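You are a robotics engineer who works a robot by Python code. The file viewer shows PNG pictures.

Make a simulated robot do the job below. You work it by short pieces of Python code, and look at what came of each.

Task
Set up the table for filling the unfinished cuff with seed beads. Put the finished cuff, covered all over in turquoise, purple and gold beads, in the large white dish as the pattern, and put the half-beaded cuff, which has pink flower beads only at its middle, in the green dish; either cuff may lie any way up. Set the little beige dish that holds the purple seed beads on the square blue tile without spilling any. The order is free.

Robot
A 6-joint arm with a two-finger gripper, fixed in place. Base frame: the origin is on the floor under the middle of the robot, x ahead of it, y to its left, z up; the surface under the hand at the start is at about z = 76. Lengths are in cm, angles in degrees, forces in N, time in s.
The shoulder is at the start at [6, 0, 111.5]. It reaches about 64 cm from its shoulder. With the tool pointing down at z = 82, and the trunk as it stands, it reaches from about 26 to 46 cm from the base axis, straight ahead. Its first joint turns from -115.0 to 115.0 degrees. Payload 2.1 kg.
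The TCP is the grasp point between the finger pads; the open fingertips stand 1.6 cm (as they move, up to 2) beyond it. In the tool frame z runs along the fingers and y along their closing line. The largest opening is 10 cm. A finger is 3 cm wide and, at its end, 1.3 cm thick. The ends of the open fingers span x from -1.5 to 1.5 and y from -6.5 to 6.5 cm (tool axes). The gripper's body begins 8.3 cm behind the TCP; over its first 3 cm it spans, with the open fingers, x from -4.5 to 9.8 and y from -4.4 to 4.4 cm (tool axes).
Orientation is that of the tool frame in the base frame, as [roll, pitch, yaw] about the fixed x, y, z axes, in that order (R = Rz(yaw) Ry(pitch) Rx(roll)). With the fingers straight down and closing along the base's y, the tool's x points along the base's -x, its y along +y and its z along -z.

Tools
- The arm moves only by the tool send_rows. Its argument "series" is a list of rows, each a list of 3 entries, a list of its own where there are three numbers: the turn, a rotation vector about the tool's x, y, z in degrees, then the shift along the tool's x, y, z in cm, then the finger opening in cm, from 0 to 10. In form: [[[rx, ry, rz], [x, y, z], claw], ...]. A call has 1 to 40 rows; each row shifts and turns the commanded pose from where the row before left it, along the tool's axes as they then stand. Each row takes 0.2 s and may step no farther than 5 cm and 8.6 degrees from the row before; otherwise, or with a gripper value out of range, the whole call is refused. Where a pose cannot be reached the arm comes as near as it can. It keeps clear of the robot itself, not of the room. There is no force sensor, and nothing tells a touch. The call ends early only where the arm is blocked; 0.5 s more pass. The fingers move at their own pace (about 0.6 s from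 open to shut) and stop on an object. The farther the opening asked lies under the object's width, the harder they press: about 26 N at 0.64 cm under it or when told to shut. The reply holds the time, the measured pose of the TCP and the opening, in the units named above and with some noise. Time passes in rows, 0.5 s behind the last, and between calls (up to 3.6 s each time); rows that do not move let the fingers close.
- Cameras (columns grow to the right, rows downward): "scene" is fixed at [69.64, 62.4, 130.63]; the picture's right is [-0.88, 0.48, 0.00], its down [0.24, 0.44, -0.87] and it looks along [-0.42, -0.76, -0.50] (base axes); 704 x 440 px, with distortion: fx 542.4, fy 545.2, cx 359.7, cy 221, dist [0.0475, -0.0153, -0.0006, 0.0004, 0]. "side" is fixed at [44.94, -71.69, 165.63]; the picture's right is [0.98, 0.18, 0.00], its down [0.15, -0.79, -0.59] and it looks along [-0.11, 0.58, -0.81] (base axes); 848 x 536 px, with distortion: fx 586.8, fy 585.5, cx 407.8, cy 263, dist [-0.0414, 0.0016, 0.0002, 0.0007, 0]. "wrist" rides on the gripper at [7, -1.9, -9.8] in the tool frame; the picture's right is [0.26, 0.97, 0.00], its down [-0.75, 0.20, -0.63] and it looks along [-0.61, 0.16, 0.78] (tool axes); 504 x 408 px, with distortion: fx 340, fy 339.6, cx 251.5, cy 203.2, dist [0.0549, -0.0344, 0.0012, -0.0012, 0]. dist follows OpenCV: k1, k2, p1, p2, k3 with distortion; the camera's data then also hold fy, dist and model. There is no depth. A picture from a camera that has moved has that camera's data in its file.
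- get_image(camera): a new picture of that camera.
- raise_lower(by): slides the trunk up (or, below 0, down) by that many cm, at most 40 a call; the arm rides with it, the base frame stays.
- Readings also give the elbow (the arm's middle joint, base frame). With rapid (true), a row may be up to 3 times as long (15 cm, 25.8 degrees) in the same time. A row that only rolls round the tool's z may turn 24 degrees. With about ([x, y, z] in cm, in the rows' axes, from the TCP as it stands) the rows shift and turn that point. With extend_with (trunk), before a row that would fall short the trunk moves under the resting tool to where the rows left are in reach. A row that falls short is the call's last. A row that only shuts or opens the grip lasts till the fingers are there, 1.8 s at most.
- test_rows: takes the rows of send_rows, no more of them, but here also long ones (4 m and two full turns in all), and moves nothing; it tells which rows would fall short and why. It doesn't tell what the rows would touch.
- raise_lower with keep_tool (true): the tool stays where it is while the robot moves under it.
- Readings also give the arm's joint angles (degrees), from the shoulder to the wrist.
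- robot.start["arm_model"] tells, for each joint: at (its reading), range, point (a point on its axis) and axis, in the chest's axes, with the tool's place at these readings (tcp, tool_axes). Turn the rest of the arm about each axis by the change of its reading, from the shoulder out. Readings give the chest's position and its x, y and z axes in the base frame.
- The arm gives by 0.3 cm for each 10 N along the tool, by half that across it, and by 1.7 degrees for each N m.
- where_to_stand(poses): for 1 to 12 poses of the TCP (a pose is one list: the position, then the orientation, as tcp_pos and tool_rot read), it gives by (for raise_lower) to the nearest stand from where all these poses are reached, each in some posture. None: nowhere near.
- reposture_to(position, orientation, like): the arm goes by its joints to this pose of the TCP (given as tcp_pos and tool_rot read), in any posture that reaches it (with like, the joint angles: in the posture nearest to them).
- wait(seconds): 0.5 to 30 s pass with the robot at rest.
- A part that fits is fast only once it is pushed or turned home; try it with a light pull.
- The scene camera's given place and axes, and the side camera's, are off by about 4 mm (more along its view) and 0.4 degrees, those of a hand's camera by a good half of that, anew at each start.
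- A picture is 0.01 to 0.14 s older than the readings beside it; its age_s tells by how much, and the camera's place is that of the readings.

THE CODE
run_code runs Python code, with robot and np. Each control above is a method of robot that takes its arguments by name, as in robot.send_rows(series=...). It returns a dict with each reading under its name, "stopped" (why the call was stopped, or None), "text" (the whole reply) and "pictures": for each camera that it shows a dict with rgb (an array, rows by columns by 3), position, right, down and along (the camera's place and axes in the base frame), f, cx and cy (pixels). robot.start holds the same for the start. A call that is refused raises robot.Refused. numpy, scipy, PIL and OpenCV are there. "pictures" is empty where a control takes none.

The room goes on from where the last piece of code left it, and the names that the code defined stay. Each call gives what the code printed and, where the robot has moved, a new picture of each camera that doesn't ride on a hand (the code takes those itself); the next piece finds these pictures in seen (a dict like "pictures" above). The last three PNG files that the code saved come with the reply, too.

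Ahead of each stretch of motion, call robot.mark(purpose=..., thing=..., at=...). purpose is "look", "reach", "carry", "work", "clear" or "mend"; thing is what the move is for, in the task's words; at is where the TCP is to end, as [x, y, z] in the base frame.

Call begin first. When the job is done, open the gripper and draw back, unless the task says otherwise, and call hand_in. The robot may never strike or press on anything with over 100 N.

Request:
begin()

```text
The code runs in /workdir/runs/start0.
clock: 0.0
tcp_pos: [18.43, -28.17, 102.35]
tool_rot: [180.0, 0.1, 180.0]
finger_gap: 9.98
joint angles: [66.1, 23.3, 0.0, 92.5, 0.0, 64.2, -66.1]
elbow: [10.97, -10.35, 130.35]
trunk travel left (down, up): [-75.0, 24.0]
chest position: [0.05, 0.14, 111.49]
chest axes: [[1.0, 0.0, 0.0], [0.0, 1.0, 0.0], [0.0, 0.0, 1.0]]
at 0 s; pictures: scene, side
```

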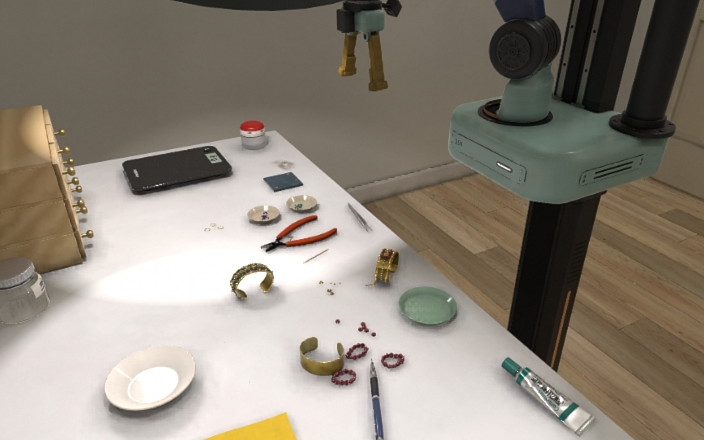

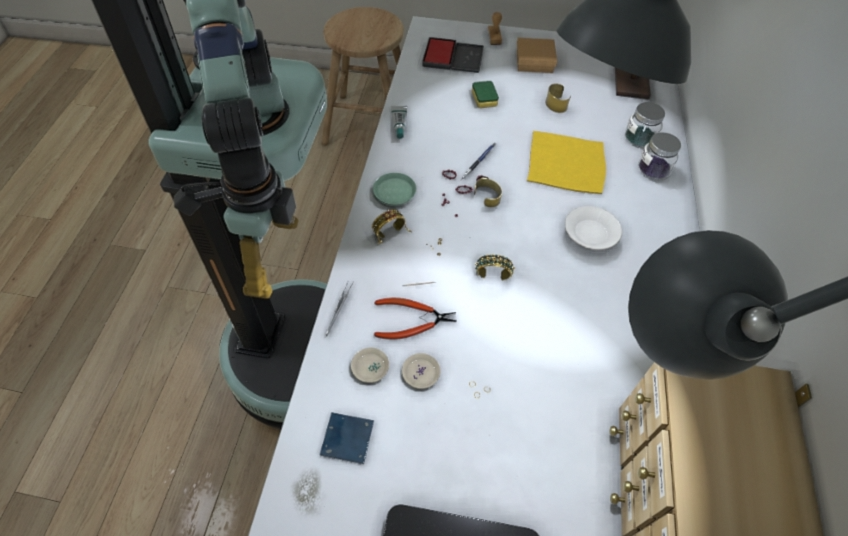

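```python
import cv2, json
from PIL import Image
print({k:v for k,v in robot.start.items() if k not in('pictures',)})
for c,p in robot.start['pictures'].items():
    print(c,{k:v for k,v in p.items() if k!='rgb'})
S=robot.start['pictures']
def crop(p,x0,y0,x1,y1,s,name):
    im=p['rgb'][y0:y1,x0:x1]
    im=cv2.resize(im,None,fx=s,fy=s,interpolation=cv2.INTER_CUBIC)
    Image.fromarray(im).save(name)
crop(S['scene'],200,160,480,400,4,'a.png')
crop(S['side'],310,150,640,480,3,'b.png')
```

```text
{'stopped': None, 'text': 'clock: 0.0\ntcp_pos: [18.43, -28.17, 102.35]\ntool_rot: [180.0, 0.1, 180.0]\nfinger_gap: 9.98\njoint angles: [66.1, 23.3, 0.0, 92.5, 0.0, 64.2, -66.1]\nelbow: [10.97, -10.35, 130.35]\ntrunk travel left (down, up): [-75.0, 24.0]\nchest position: [0.05, 0.14, 111.49]\nchest axes: [[1.0, 0.0, 0.0], [0.0, 1.0, 0.0], [0.0, 0.0, 1.0]]', 'clock': 0.0, 'tcp_pos': [18.43, -28.17, 102.35], 'tool_rot': [180.0, 0.1, 180.0], 'finger_gap': 9.98, 'joint angles': [66.1, 23.3, 0.0, 92.5, 0.0, 64.2, -66.1], 'elbow': [10.97, -10.35, 130.35], 'trunk travel left (down, up)': [-75.0, 24.0], 'chest position': [0.05, 0.14, 111.49], 'chest axes': [[1.0, 0.0, 0.0], [0.0, 1.0, 0.0], [0.0, 0.0, 1.0]], 'arm_model': {'at': [66.1, 23.26, 0.0, 92.53, -0.02, 64.21, -66.07], 'range': [[-112.0, 112.0], [-18.0, 155.0], [0.0, 0.0], [2.0, 147.0], [-164.0, 164.0], [-115.0, 115.0], [-172.0, 172.0]], 'point': [[6.0, 0.0, -10.0], [6.0, 0.0, 0.0], [7.05, -2.37, 6.02], [10.61, -10.41, 18.88], [13.49, -16.91, 18.78], [18.49, -28.2, 12.81], [18.49, -28.2, 5.81]], 'axis': [[0.0, 0.0, -1.0], [0.9143, 0.4051, 0.0], [0.0, 0.0, 0.0], [0.9143, 0.4051, 0.0], [0.3648, -0.8232, -0.4351], [0.9142, 0.4053, -0.0004], [-0.0003, -0.0002, -1.0]], 'slides': [False, False, False, False, False, False, False], 'tcp':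 [18.49, -28.2, -9.19], 'tool_axes': [[-1.0, 0.0003, 0.0003], [0.0003, 1.0, -0.0002], [-0.0003, -0.0002, -1.0]]}}
scene {'position': array([ 69.64,  62.4 , 130.63]), 'right': array([-0.8768,  0.4808,  0.    ]), 'down': array([ 0.2388,  0.4355, -0.8679]), 'along': array([-0.4173, -0.761 , -0.4967]), 'f': 542.4, 'cx': 359.7, 'cy': 221.0, 'fy': 545.2, 'dist': array([ 0.0475, -0.0153, -0.0006,  0.0004,  0.    ]), 'model': 'radial', 'age_s': 0.025}
wrist {'position': array([ 11.44, -29.96, 112.25]), 'right': array([-2.563e-01,  9.666e-01, -9.000e-04]), 'down': array([0.7512, 0.1997, 0.6291]), 'along': array([ 0.6083,  0.1605, -0.7773]), 'f': 340.0, 'cx': 251.5, 'cy': 203.2, 'fy': 339.6, 'dist': array([ 0.0549, -0.0344,  0.0012, -0.0012,  0.    ]), 'model': 'radial', 'age_s': 0.038}
side {'position': array([ 44.94, -71.69, 165.63]), 'right': array([0.983 , 0.1835, 0.    ]), 'down': array([ 0.1482, -0.7939, -0.5897]), 'along': array([-0.1082,  0.5797, -0.8076]), 'f': 586.8, 'cx': 407.8, 'cy': 263.0, 'fy': 585.5, 'dist': array([-0.0414,  0.0016,  0.0002,  0.0007,  0.    ]), 'model': 'radial', 'age_s': 0.04}
at 0 s; pictures: a.png, b.png
```

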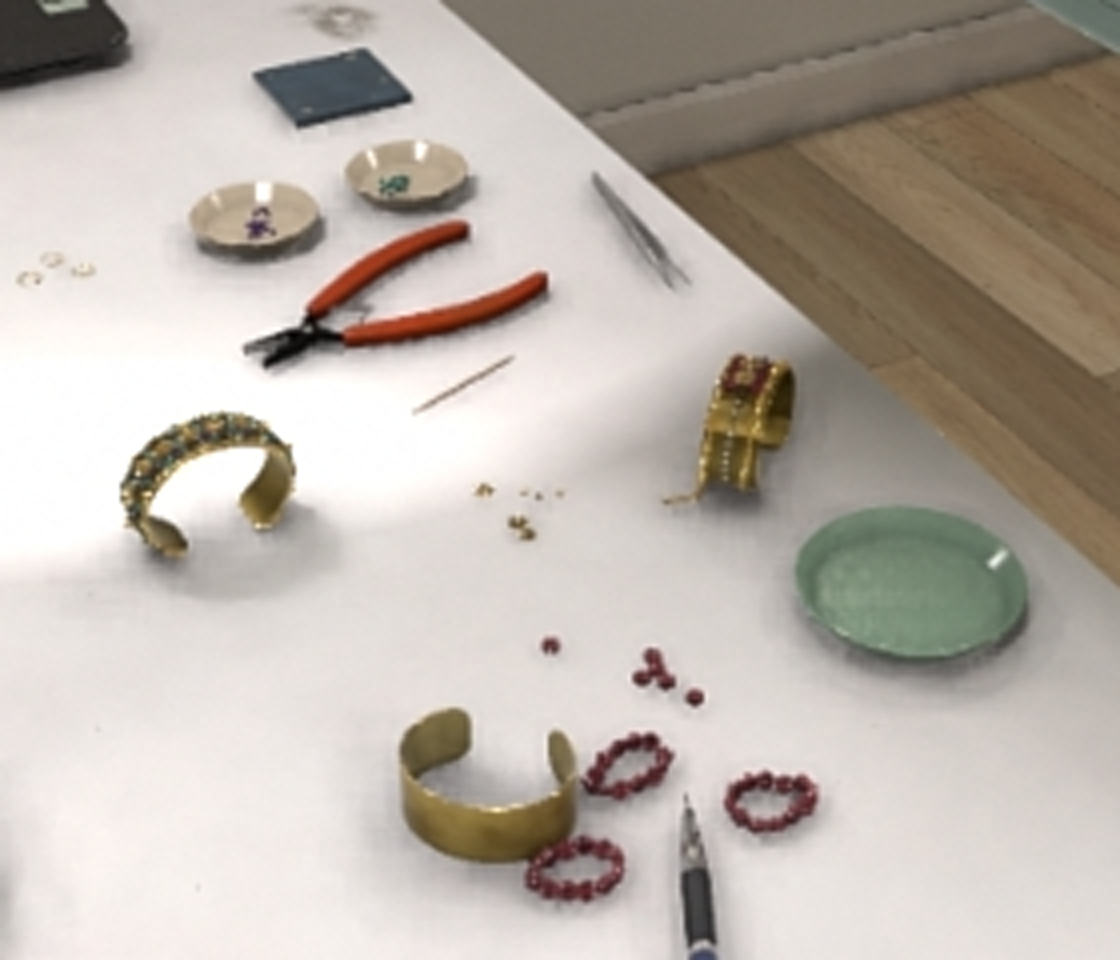

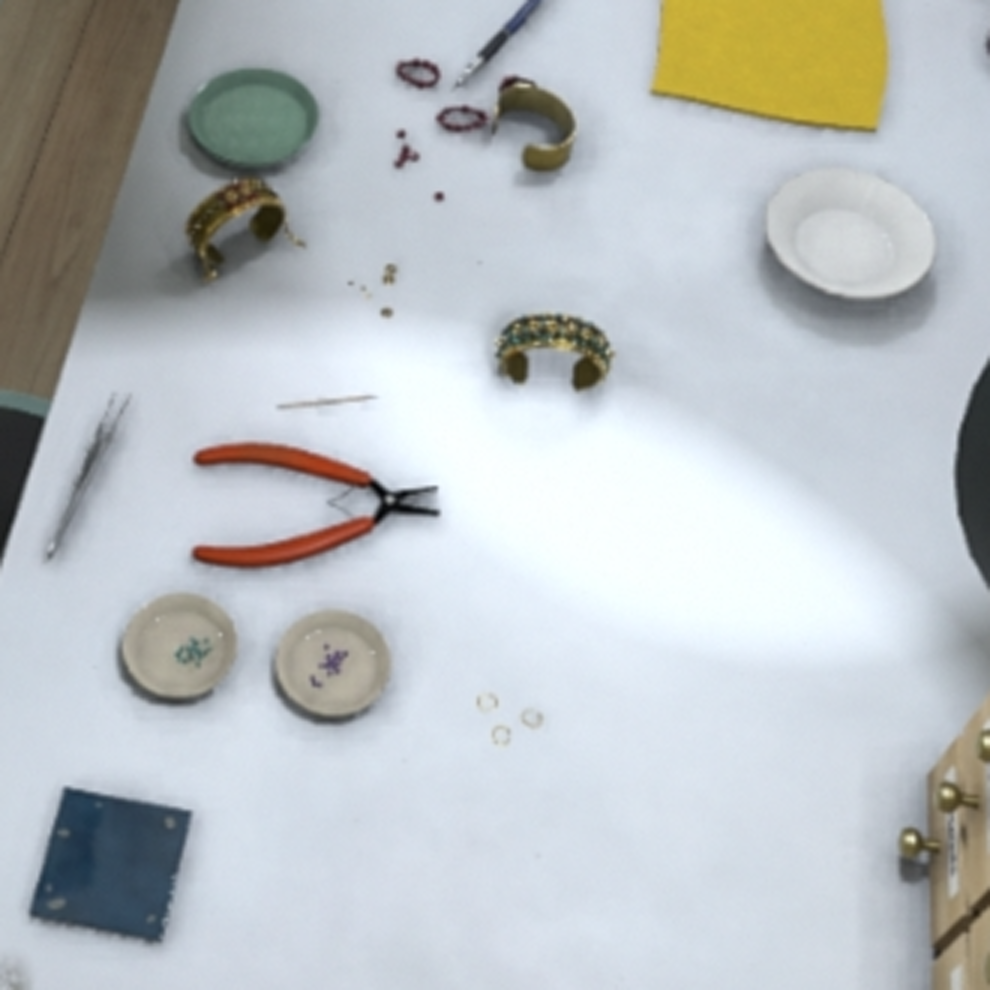

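```python
from scipy.spatial.transform import Rotation as Rot
def K(p): return np.array([[p['f'],0,p['cx']],[0,p.get('fy',p['f']),p['cy']],[0,0,1.]])
def Rc(p): return np.array([p['right'],p['down'],p['along']],float)
def ray(p,u,v):
    n=cv2.undistortPoints(np.array([[[u,v]]],float),K(p),np.array(p['dist'],float))[0,0]
    d=Rc(p).T@np.array([n[0],n[1],1]); return np.array(p['position'],float),d/np.linalg.norm(d)
def onz(p,u,v,z):
    o,d=ray(p,u,v); return o+d*(z-o[2])/d[2]
def proj(p,X):
    X=np.atleast_2d(np.array(X,float)); c=(X-p['position'])@Rc(p).T
    return cv2.projectPoints(c,np.zeros(3),np.zeros(3),K(p),np.array(p['dist'],float))[0][:,0]
def tri(*obs):
    A=np.zeros((3,3));b=np.zeros(3);rs=[]
    for p,u,v in obs:
        o,d=ray(p,u,v);M=np.eye(3)-np.outer(d,d);A+=M;b+=M@o;rs.append((o,d))
    X=np.linalg.solve(A,b)
    return X,[float(np.linalg.norm(np.cross(X-o,d))) for o,d in rs]
sc,sd=S['scene'],S['side']
A=lambda x,y:(sc,200+(x+.5)/4-.5,160+(y+.5)/4-.5)
B=lambda x,y:(sd,310+(x+.5)/3-.5,150+(y+.5)/3-.5)
np.set_printoptions(precision=2,suppress=True)
for n,a,b in [('tile1',(254,74),(161,939)),('tile2',(366,48),(31,914)),('tile3',(412,96),(65,788)),('tile4',(299,124),(192,812)),
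 ('needle a',(415,412),(376,397)),('needle b',(513,357),(277,407)),('bead',(551,646),(439,197)),('bead2',(695,697),(401,134)),
 ('ring1',(29,279),(532,717)),('ring2',(52,260),(501,735)),('ring3',(83,270),(487,702)),
 ('purple dish',(255,215),(333,663)),('teal dish',(407,172),(179,645)),('green',(912,582),(253,117)),
 ('fin top',(212,425),(555,328)),('half top',(745,370),(238,195)),('pen',(687,795),(456,87))]:
    print(n,*tri(A(*a),B(*b)))
print('white',tri((sc,151,377),B(850,233)))
Image.fromarray(cv2.resize(S['wrist']['rgb'],None,fx=2,fy=2,interpolation=cv2.INTER_CUBIC)).save('w.png')
crop(sc,220,240,420,320,6,'a.png')
crop(sd,360,195,530,295,7,'b.png')
```

```text
tile1 [ 34.21 -46.36  77.77] [0.8041797740640332, 0.8041797740640184]
tile2 [ 27.46 -46.39  77.9 ] [0.7036712574529759, 0.7036712574529677]
tile3 [ 27.46 -39.62  77.73] [0.7614168952014526, 0.7614168952014383]
tile4 [ 34.21 -39.56  77.58] [0.7276839378923755, 0.7276839378923576]
needle a [ 39.49 -11.7   77.03] [0.769043698573941, 0.7690436985739417]
needle b [ 33.75 -13.62  77.09] [0.8067139805986195, 0.8067139805986143]
bead [41.12  4.97 76.91] [0.8281950111095541, 0.8281950111095467]
bead2 [37.78 10.04 76.95] [0.8134322694348486, 0.8134322694348427]
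ring1 [ 51.19 -30.78  77.12] [0.8985320521963438, 0.8985320521963408]
ring2 [ 49.69 -32.11  77.09] [0.920795580739031, 0.9207955807390343]
ring3 [ 48.68 -30.38  77.15] [0.890766764825171, 0.8907667648251617]
purple dish [ 40.05 -30.1   78.07] [0.7980822267945614, 0.7980822267945652]
teal dish [ 31.58 -30.67  78.14] [0.7866000923018516, 0.7866000923018496]
green [27.6   9.03 77.67] [0.7218890040532812, 0.7218890040532872]
fin top [49.51 -8.04 81.81] [0.7926465917299071, 0.7926465917299177]
half top [28.88 -1.51 81.81] [0.7501261910026924, 0.7501261910027016]
pen [40.86 14.69 77.46] [0.7492050305832024, 0.7492050305832051]
white (array([67.69,  5.47, 78.88]), [0.9087148592248305, 0.9087148592248693])
at 0 s; pictures: w.png, a.png, b.png
```

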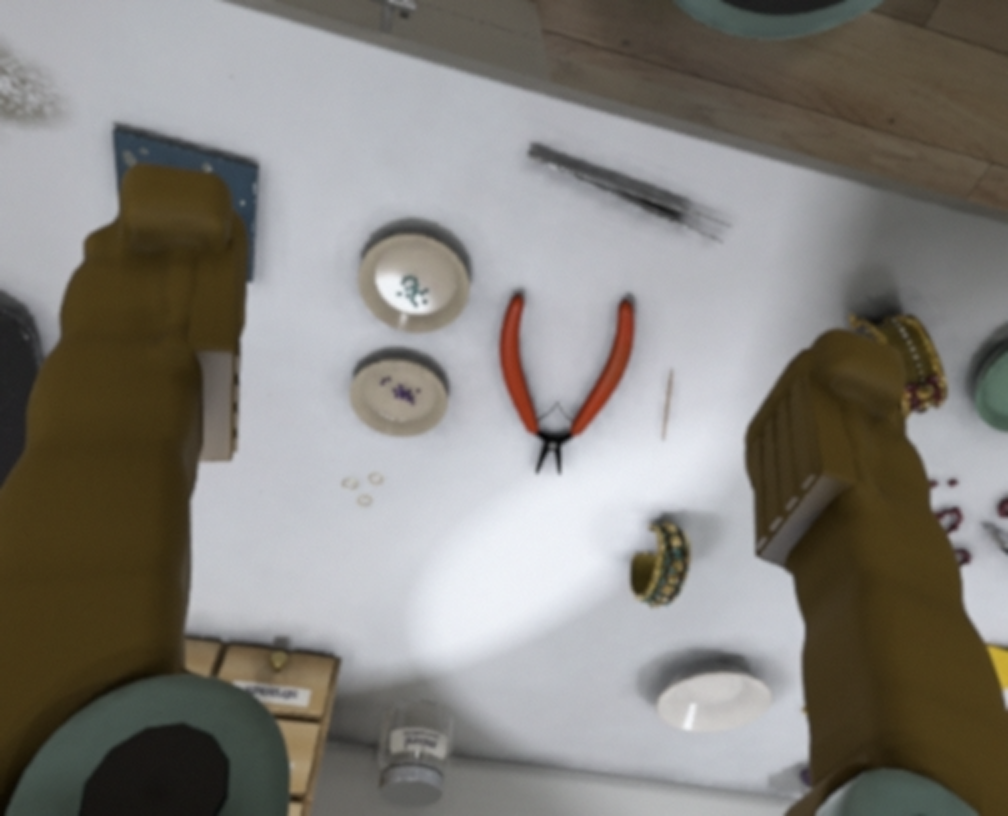

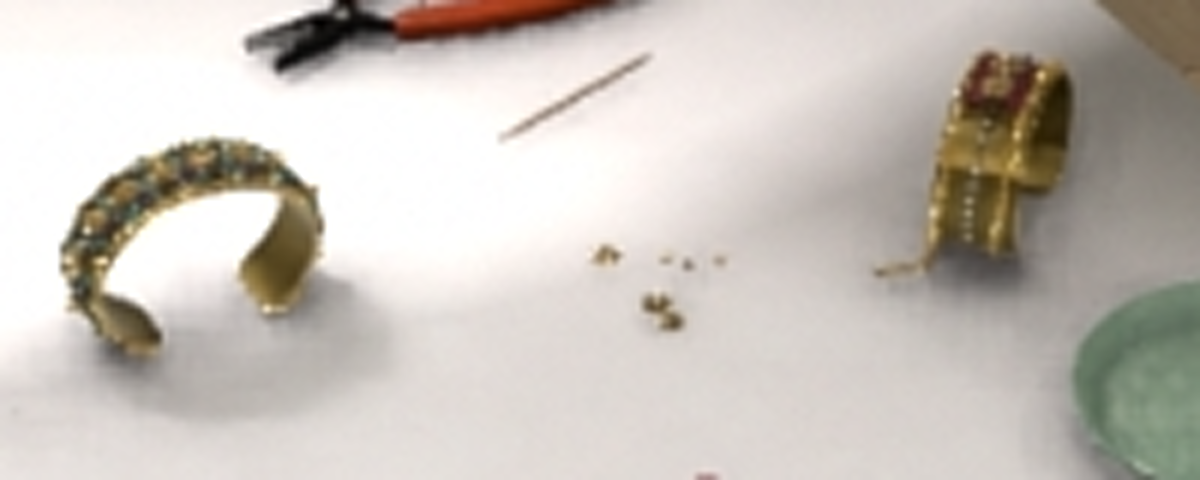

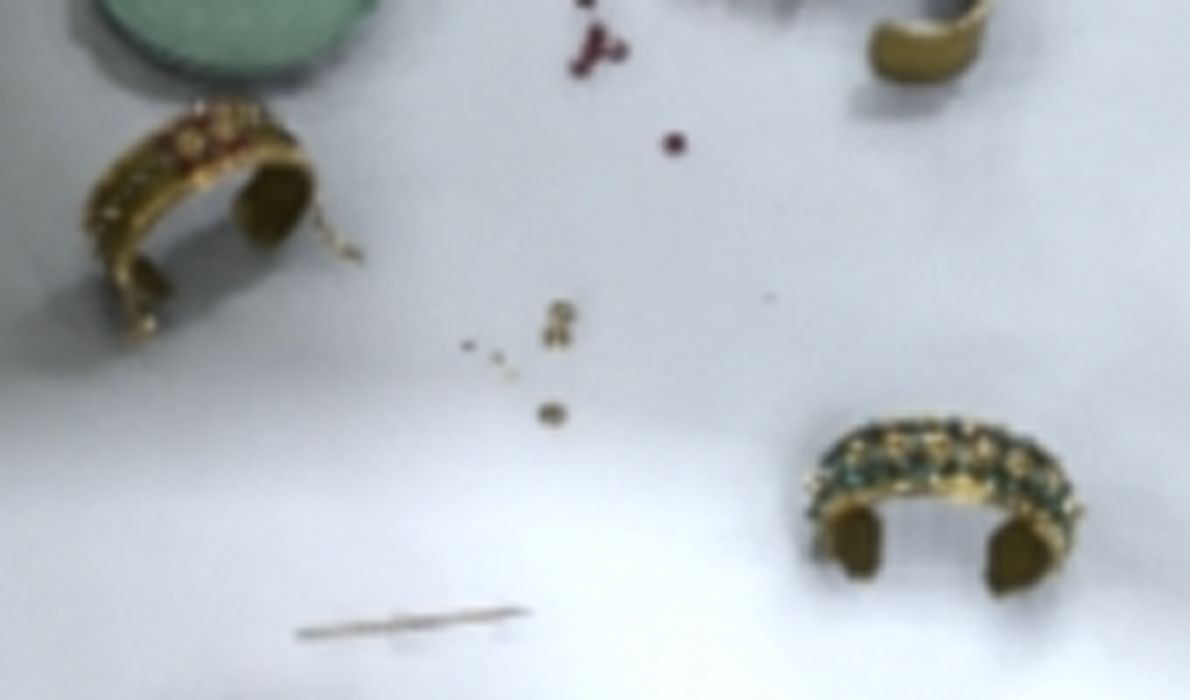

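```python
def grab(cam,n=6):
    ps=[robot.get_image(camera=cam)['pictures'][cam] for _ in range(n)]
    p=dict(ps[-1]); p['rgb']=np.clip(np.mean([q['rgb'].astype(float) for q in ps],0)+.5,0,255).astype(np.uint8)
    for k in('position','right','down','along'): p[k]=np.mean([q[k] for q in ps],0)
    return p
sc0=grab('scene');sd0=grab('side');w0=grab('wrist')
print({k:v for k,v in w0.items() if k!='rgb'})
def cropg(p,x0,y0,x1,y1,s,name,step=10,pts=None,gam=1):
    im=p['rgb'][y0:y1,x0:x1]
    if gam!=1: im=(255*(im/255.)**gam).astype(np.uint8)
    im=np.ascontiguousarray(cv2.resize(im,None,fx=s,fy=s,interpolation=cv2.INTER_CUBIC))
    if step:
        for x in range(-(-x0//step)*step,x1,step):
            X=int((x-x0+.5)*s); cv2.line(im,(X,0),(X,8),(255,0,0),1); cv2.putText(im,str(x),(X-12,20),0,.4,(255,0,0),1)
        for y in range(-(-y0//step)*step,y1,step):
            Y=int((y-y0+.5)*s); cv2.line(im,(0,Y),(8,Y),(255,0,0),1); cv2.putText(im,str(y),(10,Y+4),0,.4,(255,0,0),1)
    if pts is not None:
        for u,v in pts: cv2.circle(im,(int((u-x0+.5)*s),int((v-y0+.5)*s)),2,(255,0,255),-1)
    Image.fromarray(im).save(name)
cropg(sc0,190,150,390,290,6,'a.png')
cropg(sd0,300,260,520,480,5,'b.png')
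cropg(w0,30,40,390,320,3,'w.png',20)
```

```text
{'position': array([ 11.44, -29.96, 112.25]), 'right': array([-0.26,  0.97, -0.  ]), 'down': array([0.75, 0.2 , 0.63]), 'along': array([ 0.61,  0.16, -0.78]), 'f': 340.0, 'cx': 251.5, 'cy': 203.2, 'fy': 339.6, 'dist': array([ 0.05, -0.03,  0.  , -0.  ,  0.  ]), 'model': 'radial', 'age_s': 0.038}
at 0 s; pictures: a.png, b.png, w.png
```

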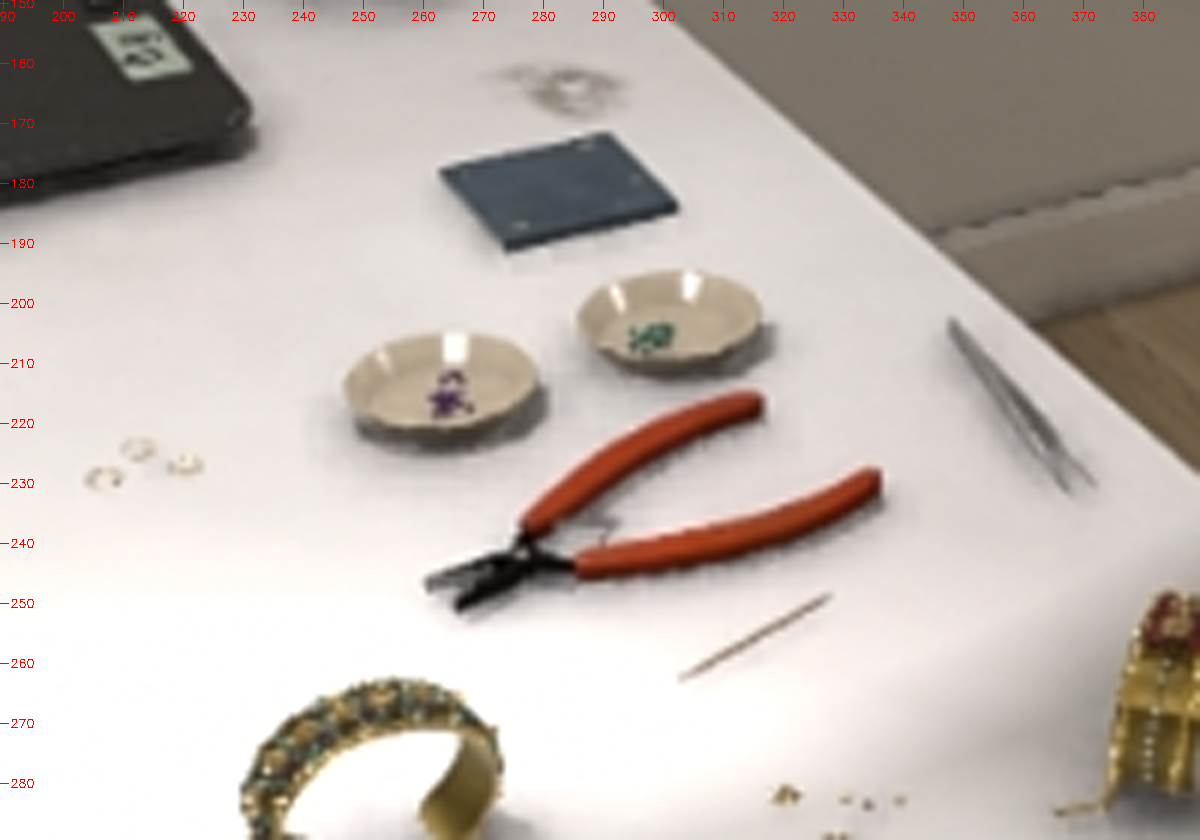

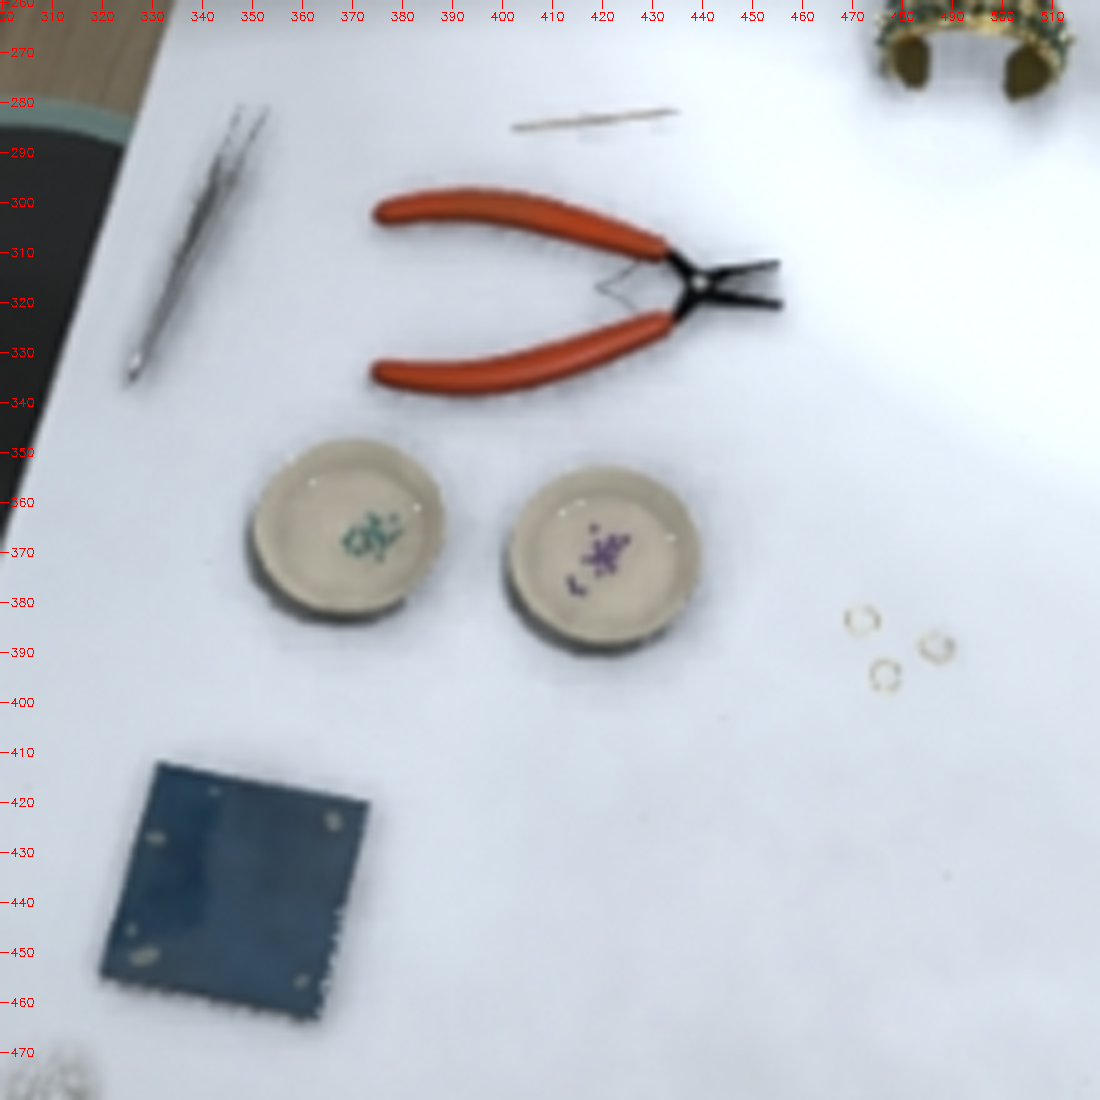

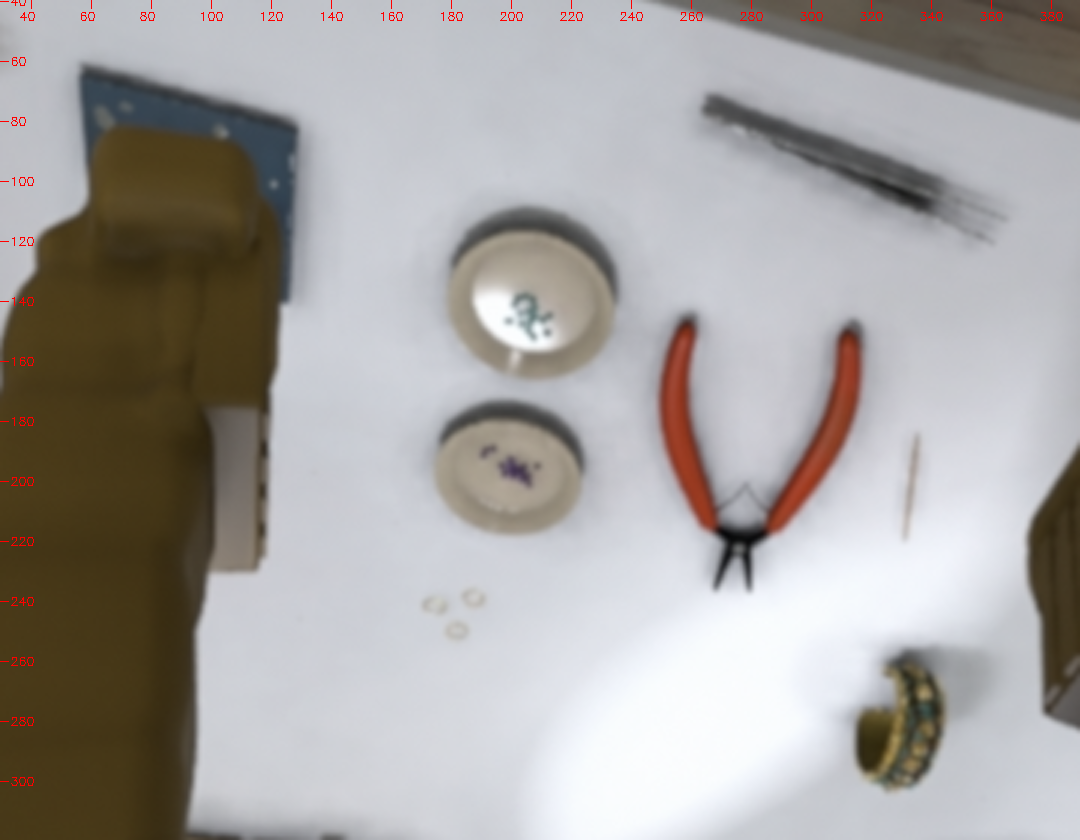

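```python
cropg(sc0,280,240,480,400,6,'a.png')
cropg(sd0,360,130,530,290,6,'b.png')
cropg(w0,400,130,504,310,6,'w.png',20)
```

```text
at 0 s; pictures: a.png, b.png, w.png
```

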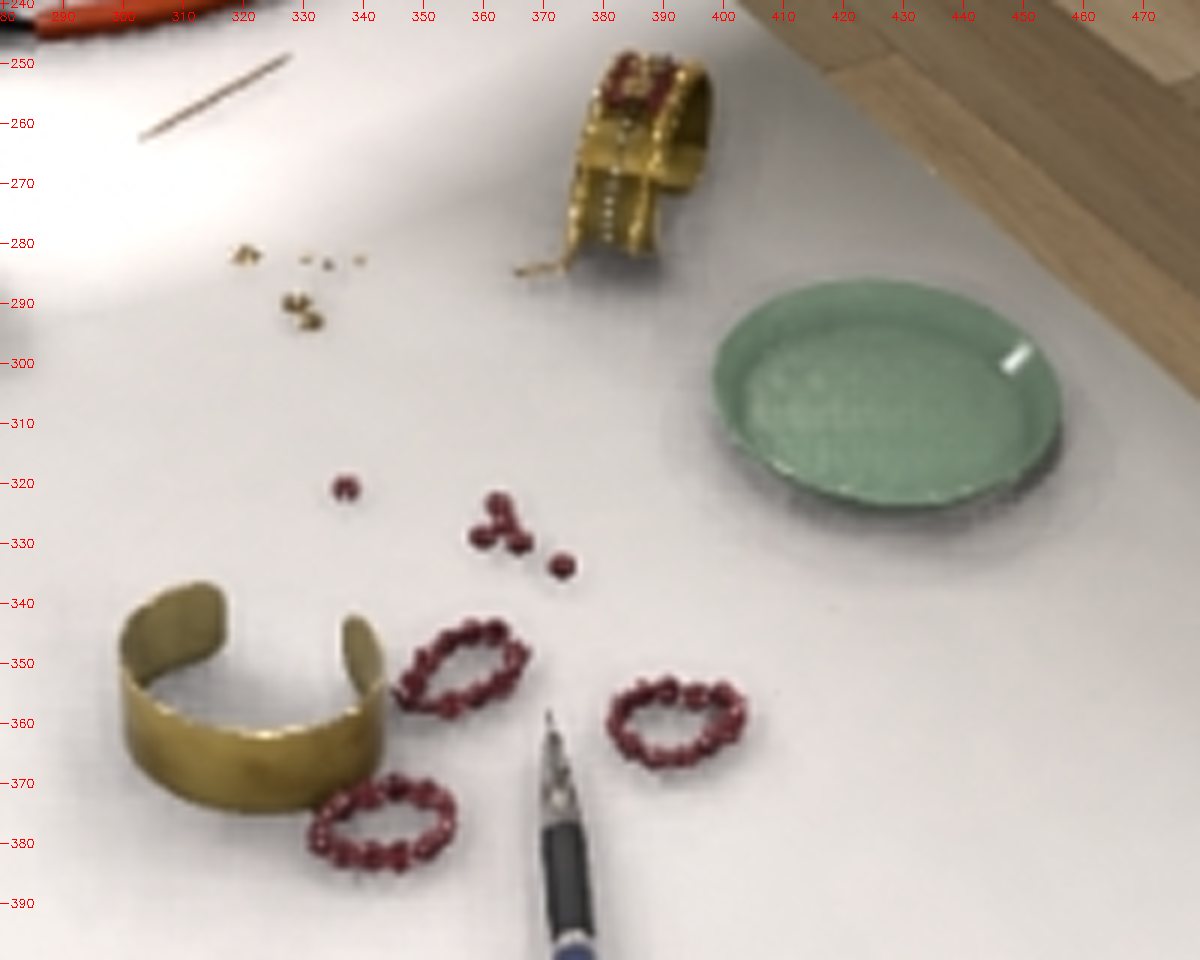

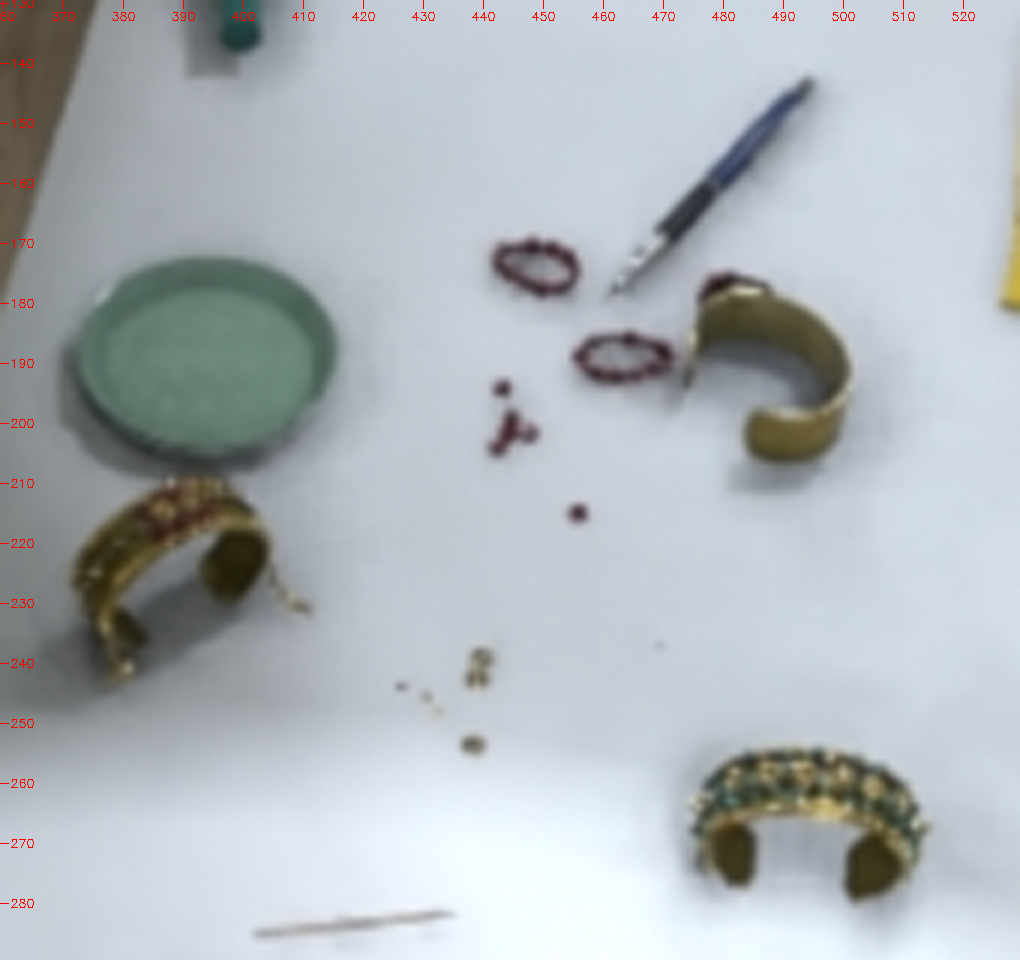

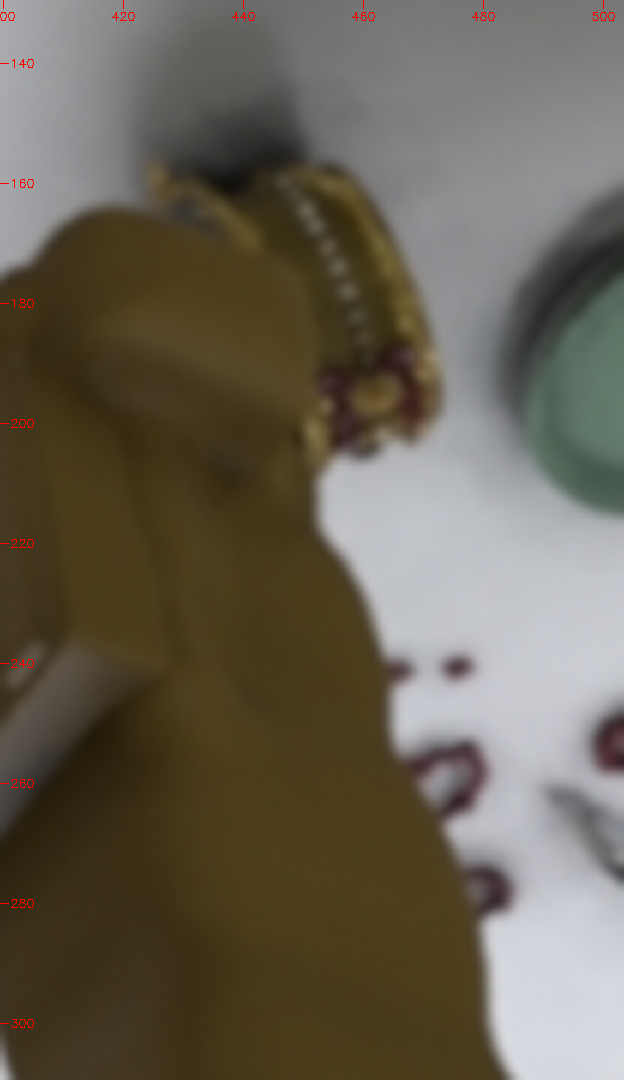

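```python
def Rm(rpy): return Rot.from_euler('xyz',rpy,degrees=True).as_matrix()
R0=Rm(robot.start['tool_rot']);P0=np.array(robot.start['tcp_pos'])
tips=[P0+R0@np.array([x,y,1.6]) for x in(-1.5,1.5) for y in(-6.5,-5,5,6.5)]
cropg(sc0,320,0,420,110,8,'a.png',pts=proj(sc0,tips))
cropg(sd0,210,200,310,310,8,'b.png',pts=proj(sd0,tips))
cropg(sc0,90,330,210,430,8,'w.png')
```

```text
at 0 s; pictures: a.png, b.png, w.png
```

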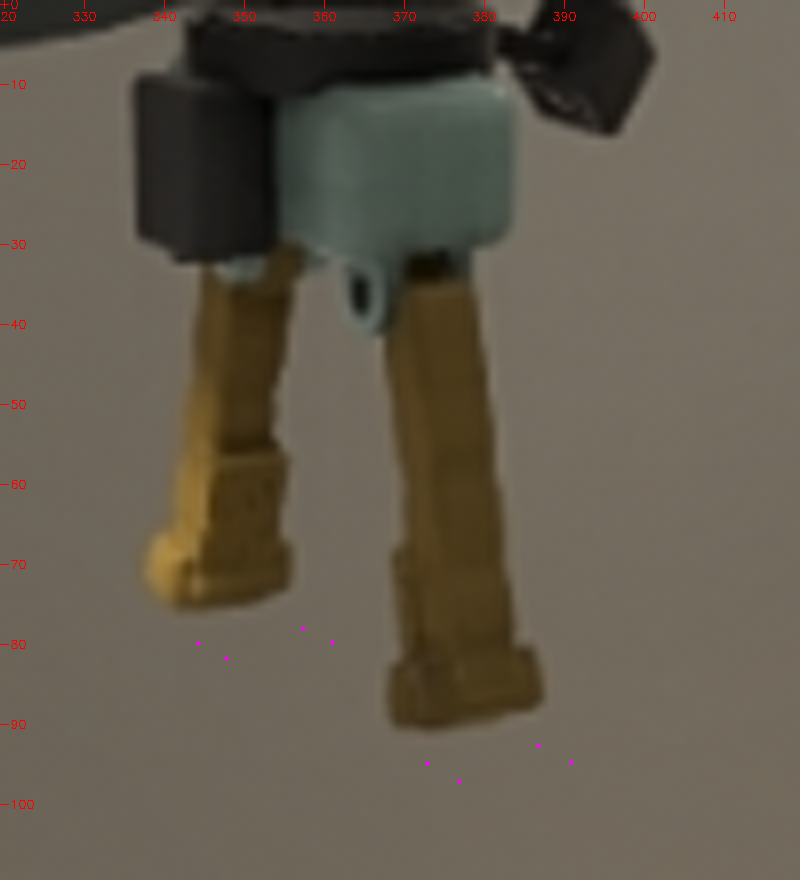

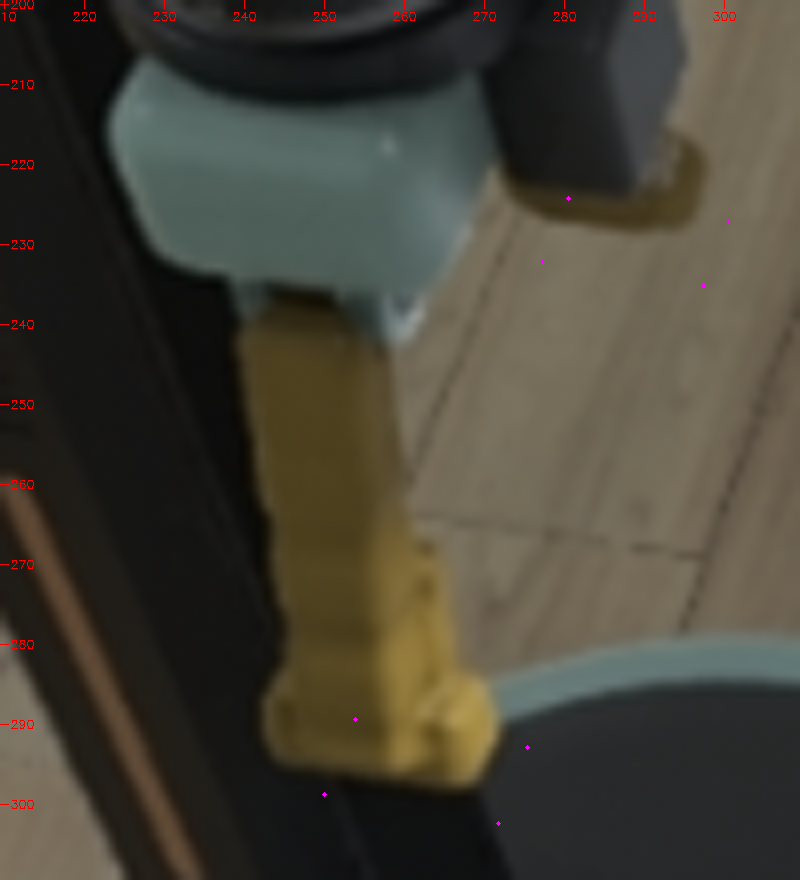

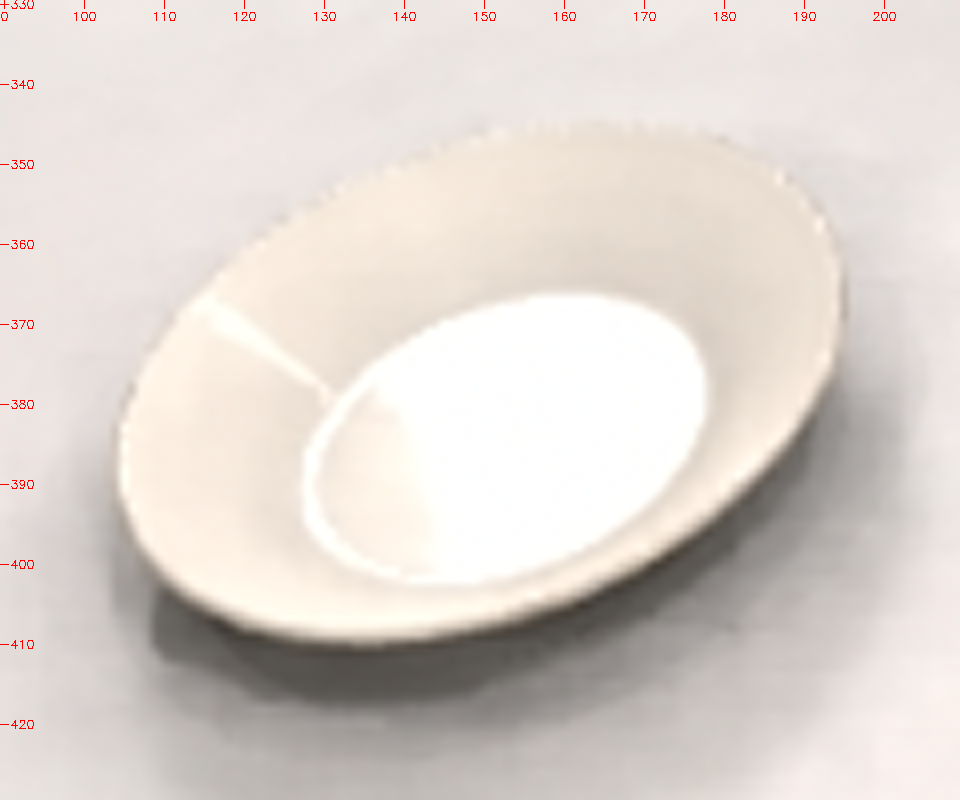

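```python
from scipy.optimize import least_squares
def px(x0,y0,s): return lambda x,y:(x0+(x+.5)/s-.5,y0+(y+.5)/s-.5)
a1=px(190,150,6); b1=px(300,260,5); w1=px(30,40,3); a2=px(280,240,6); b2=px(360,130,6); w2=px(400,130,6)
views={'sc':('scene',sc0),'sd':('side',sd0),'w0':('wrist',w0)}
# name: (height over the table or None, {view:pixel})
F={
'ring1':(0.05,{'sc':a1(104,479),'sd':b1(937,647),'w0':w1(457,630)}),
'ring2':(0.05,{'sc':a1(139,449),'sd':b1(886,676),'w0':w1(435,605)}),
'ring3':(0.05,{'sc':a1(184,464),'sd':b1(862,620),'w0':w1(474,598)}),
'needa':(0.05,{'sc':a1(680,680),'sd':b1(678,111),'w0':w1(905,541)}),
'needb':(0.05,{'sc':a1(831,595),'sd':b1(512,129),'w0':w1(918,433)}),
'pivot':(None,{'sc':a1(523,553),'sd':b1(700,283),'w0':w1(739,551)}),
'tileA':(None,{'sc':a1(608,132),'sd':b1(99,976),'w0':w1(81,70)}),
'tileB':(None,{'sc':a1(679,204),'sd':b1(158,762),'w0':w1(298,130)}),
'tileC':(None,{'sc':a1(505,243),'sd':b1(370,803)}),
'tileD':(None,{'sc':a1(440,171),'sd':b1(319,1020)}),
'spot1':(None,{'sc':a1(586,145),'sd':b1(144,957),'w0':w1(105,118)}),
'spot2':(None,{'sc':a1(636,181),'sd':b1(156,838),'w0':w1(221,132)}),
'spot3':(None,{'sc':a1(520,224),'sd':b1(333,821)}),
'bead1':(0.3,{'sc':a2(346,488),'sd':b2(578,513)}),
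'bead2':(0.3,{'sc':a2(562,566),'sd':b2(502,388),'w0':w2(458,667)}),
'gold1':(0.2,{'sc':a2(245,255),'sd':b2(473,745)}),
'gold2':(0.2,{'sc':a2(311,321),'sd':b2(482,658)}),
'seed':(0.1,{'sc':a2(360,260),'sd':b2(401,686)}),
'rring':(0.25,{'sc':a2(677,722),'sd':b2(537,267)}),
'rring2':(0.25,{'sc':a2(463,668),'sd':b2(624,358)}),
'pen':(None,{'sc':a2(548,710),'sd':b2(606,299),'w0':w2(545,790)}),
'cloth':(None,{'sc':(286.5,413),'sd':(527.7,180.5)}),
}
known=[('sc',P0+R0@[0,5.75,1.6],proj(sc0,P0+R0@[0,5.75,1.6])[0]+[-4.3,-5.7],1.3),
       ('sc',P0+R0@[0,-5.75,1.6],proj(sc0,P0+R0@[0,-5.75,1.6])[0]+[-5,-5.7],1.3),
       ('sd',P0+R0@[0,-5.75,1.6],proj(sd0,P0+R0@[0,-5.75,1.6])[0]+[-4.5,-4],1.5)]
CI={'scene':0,'side':1,'wrist':2}
def fix(p,d):
    q=dict(p);R=Rc(p); U,_,V=np.linalg.svd(R);R=U@V
    q['position']=np.array(p['position'])+R.T@d[:3]
    R2=Rot.from_rotvec(np.radians(d[3:6])).as_matrix()@R
    q['right'],q['down'],q['along']=R2; return q
def bundle(verbose=True):
    global D,ZT,PT
    names=list(F)
    X0=np.array([tri(*[(views[v][1],*uv) for v,uv in F[n][1].items()])[0] for n in names])
    wv=[v for v in views if views[v][0]=='wrist']
    def cams(x):
        d=x[:18].reshape(3,6);C={v:fix(p,d[CI[c]]) for v,(c,p) in views.items()}
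        e=x[19:19+6*len(wv)].reshape(-1,6)
        for v,ee in zip(wv,e): C[v]=fix(C[v],ee)
        return C,d,e
    def res(x,det=False):
        C,d,e=cams(x);X=x[19+6*len(wv):].reshape(-1,3);r=[];dd={}
        r+=list((d/np.array([[.35,.35,.6,.35,.35,.35]]*2+[[.2,.2,.3,.2,.2,.2]])).ravel())
        r+=list((e/np.array([.04,.04,.04,.07,.07,.07])).ravel())
        r.append((x[18]-76)/1.0)
        for n,Xi in zip(names,X):
            h,o=F[n]
            if h is not None: r.append((Xi[2]-x[18]-h)/.06)
            for v,uv in o.items():
                er=proj(C[v],Xi)[0]-uv; r+=list(er/(0.4 if v in('sc','sd','w0') else .7)); dd[n,v]=er
        for v,Xk,uv,s in known:
            er=proj(C[v],Xk)[0]-uv;r+=list(er/s);dd['known%d'%len(dd),v]=er
        return dd if det else np.array(r)
    x0=np.r_[np.zeros(18),76.5,np.zeros(6*len(wv)),X0.ravel()]
    s=least_squares(res,x0,loss='soft_l1',f_scale=2)
    D=s.x[:18].reshape(3,6);ZT=s.x[18];PT=dict(zip(names,s.x[19+6*len(wv):].reshape(-1,3)))
    cov=np.linalg.inv(s.jac.T@s.jac);sg=np.sqrt(np.diag(cov))
    print('D',D,'\nZT',round(ZT,2),'+-',sg[18].round(2),'cost',s.cost, 'pt sigma',sg[19+6*len(wv):][:3])
    if verbose:
        for n in names: print(n,PT[n])
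    print({k:v for k,v in res(s.x,True).items() if np.abs(v).max()>.9})
    return cams(s.x)[0]
C=bundle()
```

```text
D [[ 0.19 -0.14 -0.13  0.6  -0.45  0.1 ]
 [ 0.21  0.02 -0.12  0.3  -0.34  0.  ]
 [-0.16 -0.12  0.46 -0.06  0.07  0.01]] 
ZT 75.84 +- 0.19 cost 20.39691554288386 pt sigma [0.2  0.18 0.2 ]
ring1 [ 51.25 -30.6   75.88]
ring2 [ 49.73 -31.9   75.88]
ring3 [ 48.73 -30.11  75.91]
needa [ 39.67 -11.15  75.94]
needb [ 33.78 -13.07  75.94]
pivot [ 41.58 -18.72  76.76]
tileA [ 27.11 -46.17  76.17]
tileB [ 27.21 -39.18  76.23]
tileC [ 34.14 -39.28  76.28]
tileD [ 34.07 -46.23  76.19]
spot1 [ 28.42 -45.41  76.41]
spot2 [ 27.88 -41.67  76.38]
spot3 [ 33.17 -40.14  76.45]
bead1 [41.32  5.5  76.1 ]
bead2 [37.97 10.59 76.08]
gold1 [39.3  -4.66 76.  ]
gold2 [39.03 -1.11 76.  ]
seed [36.64 -2.82 75.98]
rring [38.33 16.47 76.12]
rring2 [41.87 12.62 76.15]
pen [40.92 15.03 76.47]
cloth [54.68 17.75 76.15]
{}
at 0 s; pictures: none, as the robot has not moved
```

```python
def circ(c,r,n=200):
    t=np.linspace(0,2*np.pi,n,endpoint=False);return np.c_[c[0]+r*np.cos(t),c[1]+r*np.sin(t),np.full(n,c[2])]
def fitc(obs,x0):
    def res(x):
        r=[]
        for v,pts in obs.items():
            for u in pts:
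                X=onz(C[v],*u,x[2]); r.append(np.hypot(*(X[:2]-x[:2]))-x[3])
        return r
    s=least_squares(res,x0);print(s.x,np.abs(s.fun).max().round(2));return s.x
a3=px(90,330,8); 
pur=fitc({'sc':[a1(*q) for q in[(343,385),(543,378),(445,333),(440,429),(380,343),(510,345)]],
 'sd':[b1(*q) for q in[(508,555),(701,560),(607,464),(603,645)]],
 'w0':[w1(*q) for q in[(434,478),(581,480),(508,417),(508,534)]]},[40,-30,77,3])
teal=fitc({'sc':[a1(*q) for q in[(578,320),(763,314),(670,269),(668,361)]],
 'sd':[b1(*q) for q in[(254,528),(446,522),(352,437),(345,614)]],
 'w0':[w1(*q) for q in[(447,303),(614,305),(530,230),(533,379)]]},[31,-30,77,3])
grn=fitc({'sc':[a2(*q) for q in[(712,378),(1062,405),(870,279),(905,507)]],
 'sd':[b2(*q) for q in[(78,355),(337,352),(208,256),(205,455)]]},[27,9,77,4])
wht=fitc({'sc':[a3(*q) for q in[(118,465),(843,300),(600,122),(360,645),(300,205),(700,525)]],
 'sd':[B(*q)[1:] for q in[(766,228),(935,240),(845,168),(858,298)]],
 'w0':[(328.5,352),(385,346),(358,335.5),(355,365)]},[67,5,78,5])
whtb=fitc({'sc':[a3(*q) for q in[(302,485),(708,390),(570,293),(440,585)]],
 'sd':[B(*q)[1:] for q in[(795,241),(895,247),(843,207)]]},[67,5,76.5,3])
grnb=fitc({'sc':[a2(*q) for q in[(745,402),(1027,422),(870,325)]],
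 'sd':[b2(*q) for q in[(100,368),(315,365),(208,288)]]},[27,9,76.5,3.6])
al=np.vstack([circ(x[:3],x[3],40) for x in(pur,teal,grn,wht,whtb,grnb)])
cropg(C['sc'],90,180,470,420,3,'a.png',20,pts=proj(C['sc'],al))
cropg(C['sd'],340,160,640,400,4,'b.png',20,pts=proj(C['sd'],al))
```

```text
[ 40.04 -29.74  76.93   3.25] 0.24
[ 31.51 -30.23  76.99   3.22] 0.13
[27.77  9.61 76.89  4.55] 0.18
[67.96  5.51 78.27  5.45] 0.18
[67.98  5.68 76.87  3.13] 0.2
[27.77  9.74 76.15  3.68] 0.06
at 0 s; pictures: a.png, b.png
```

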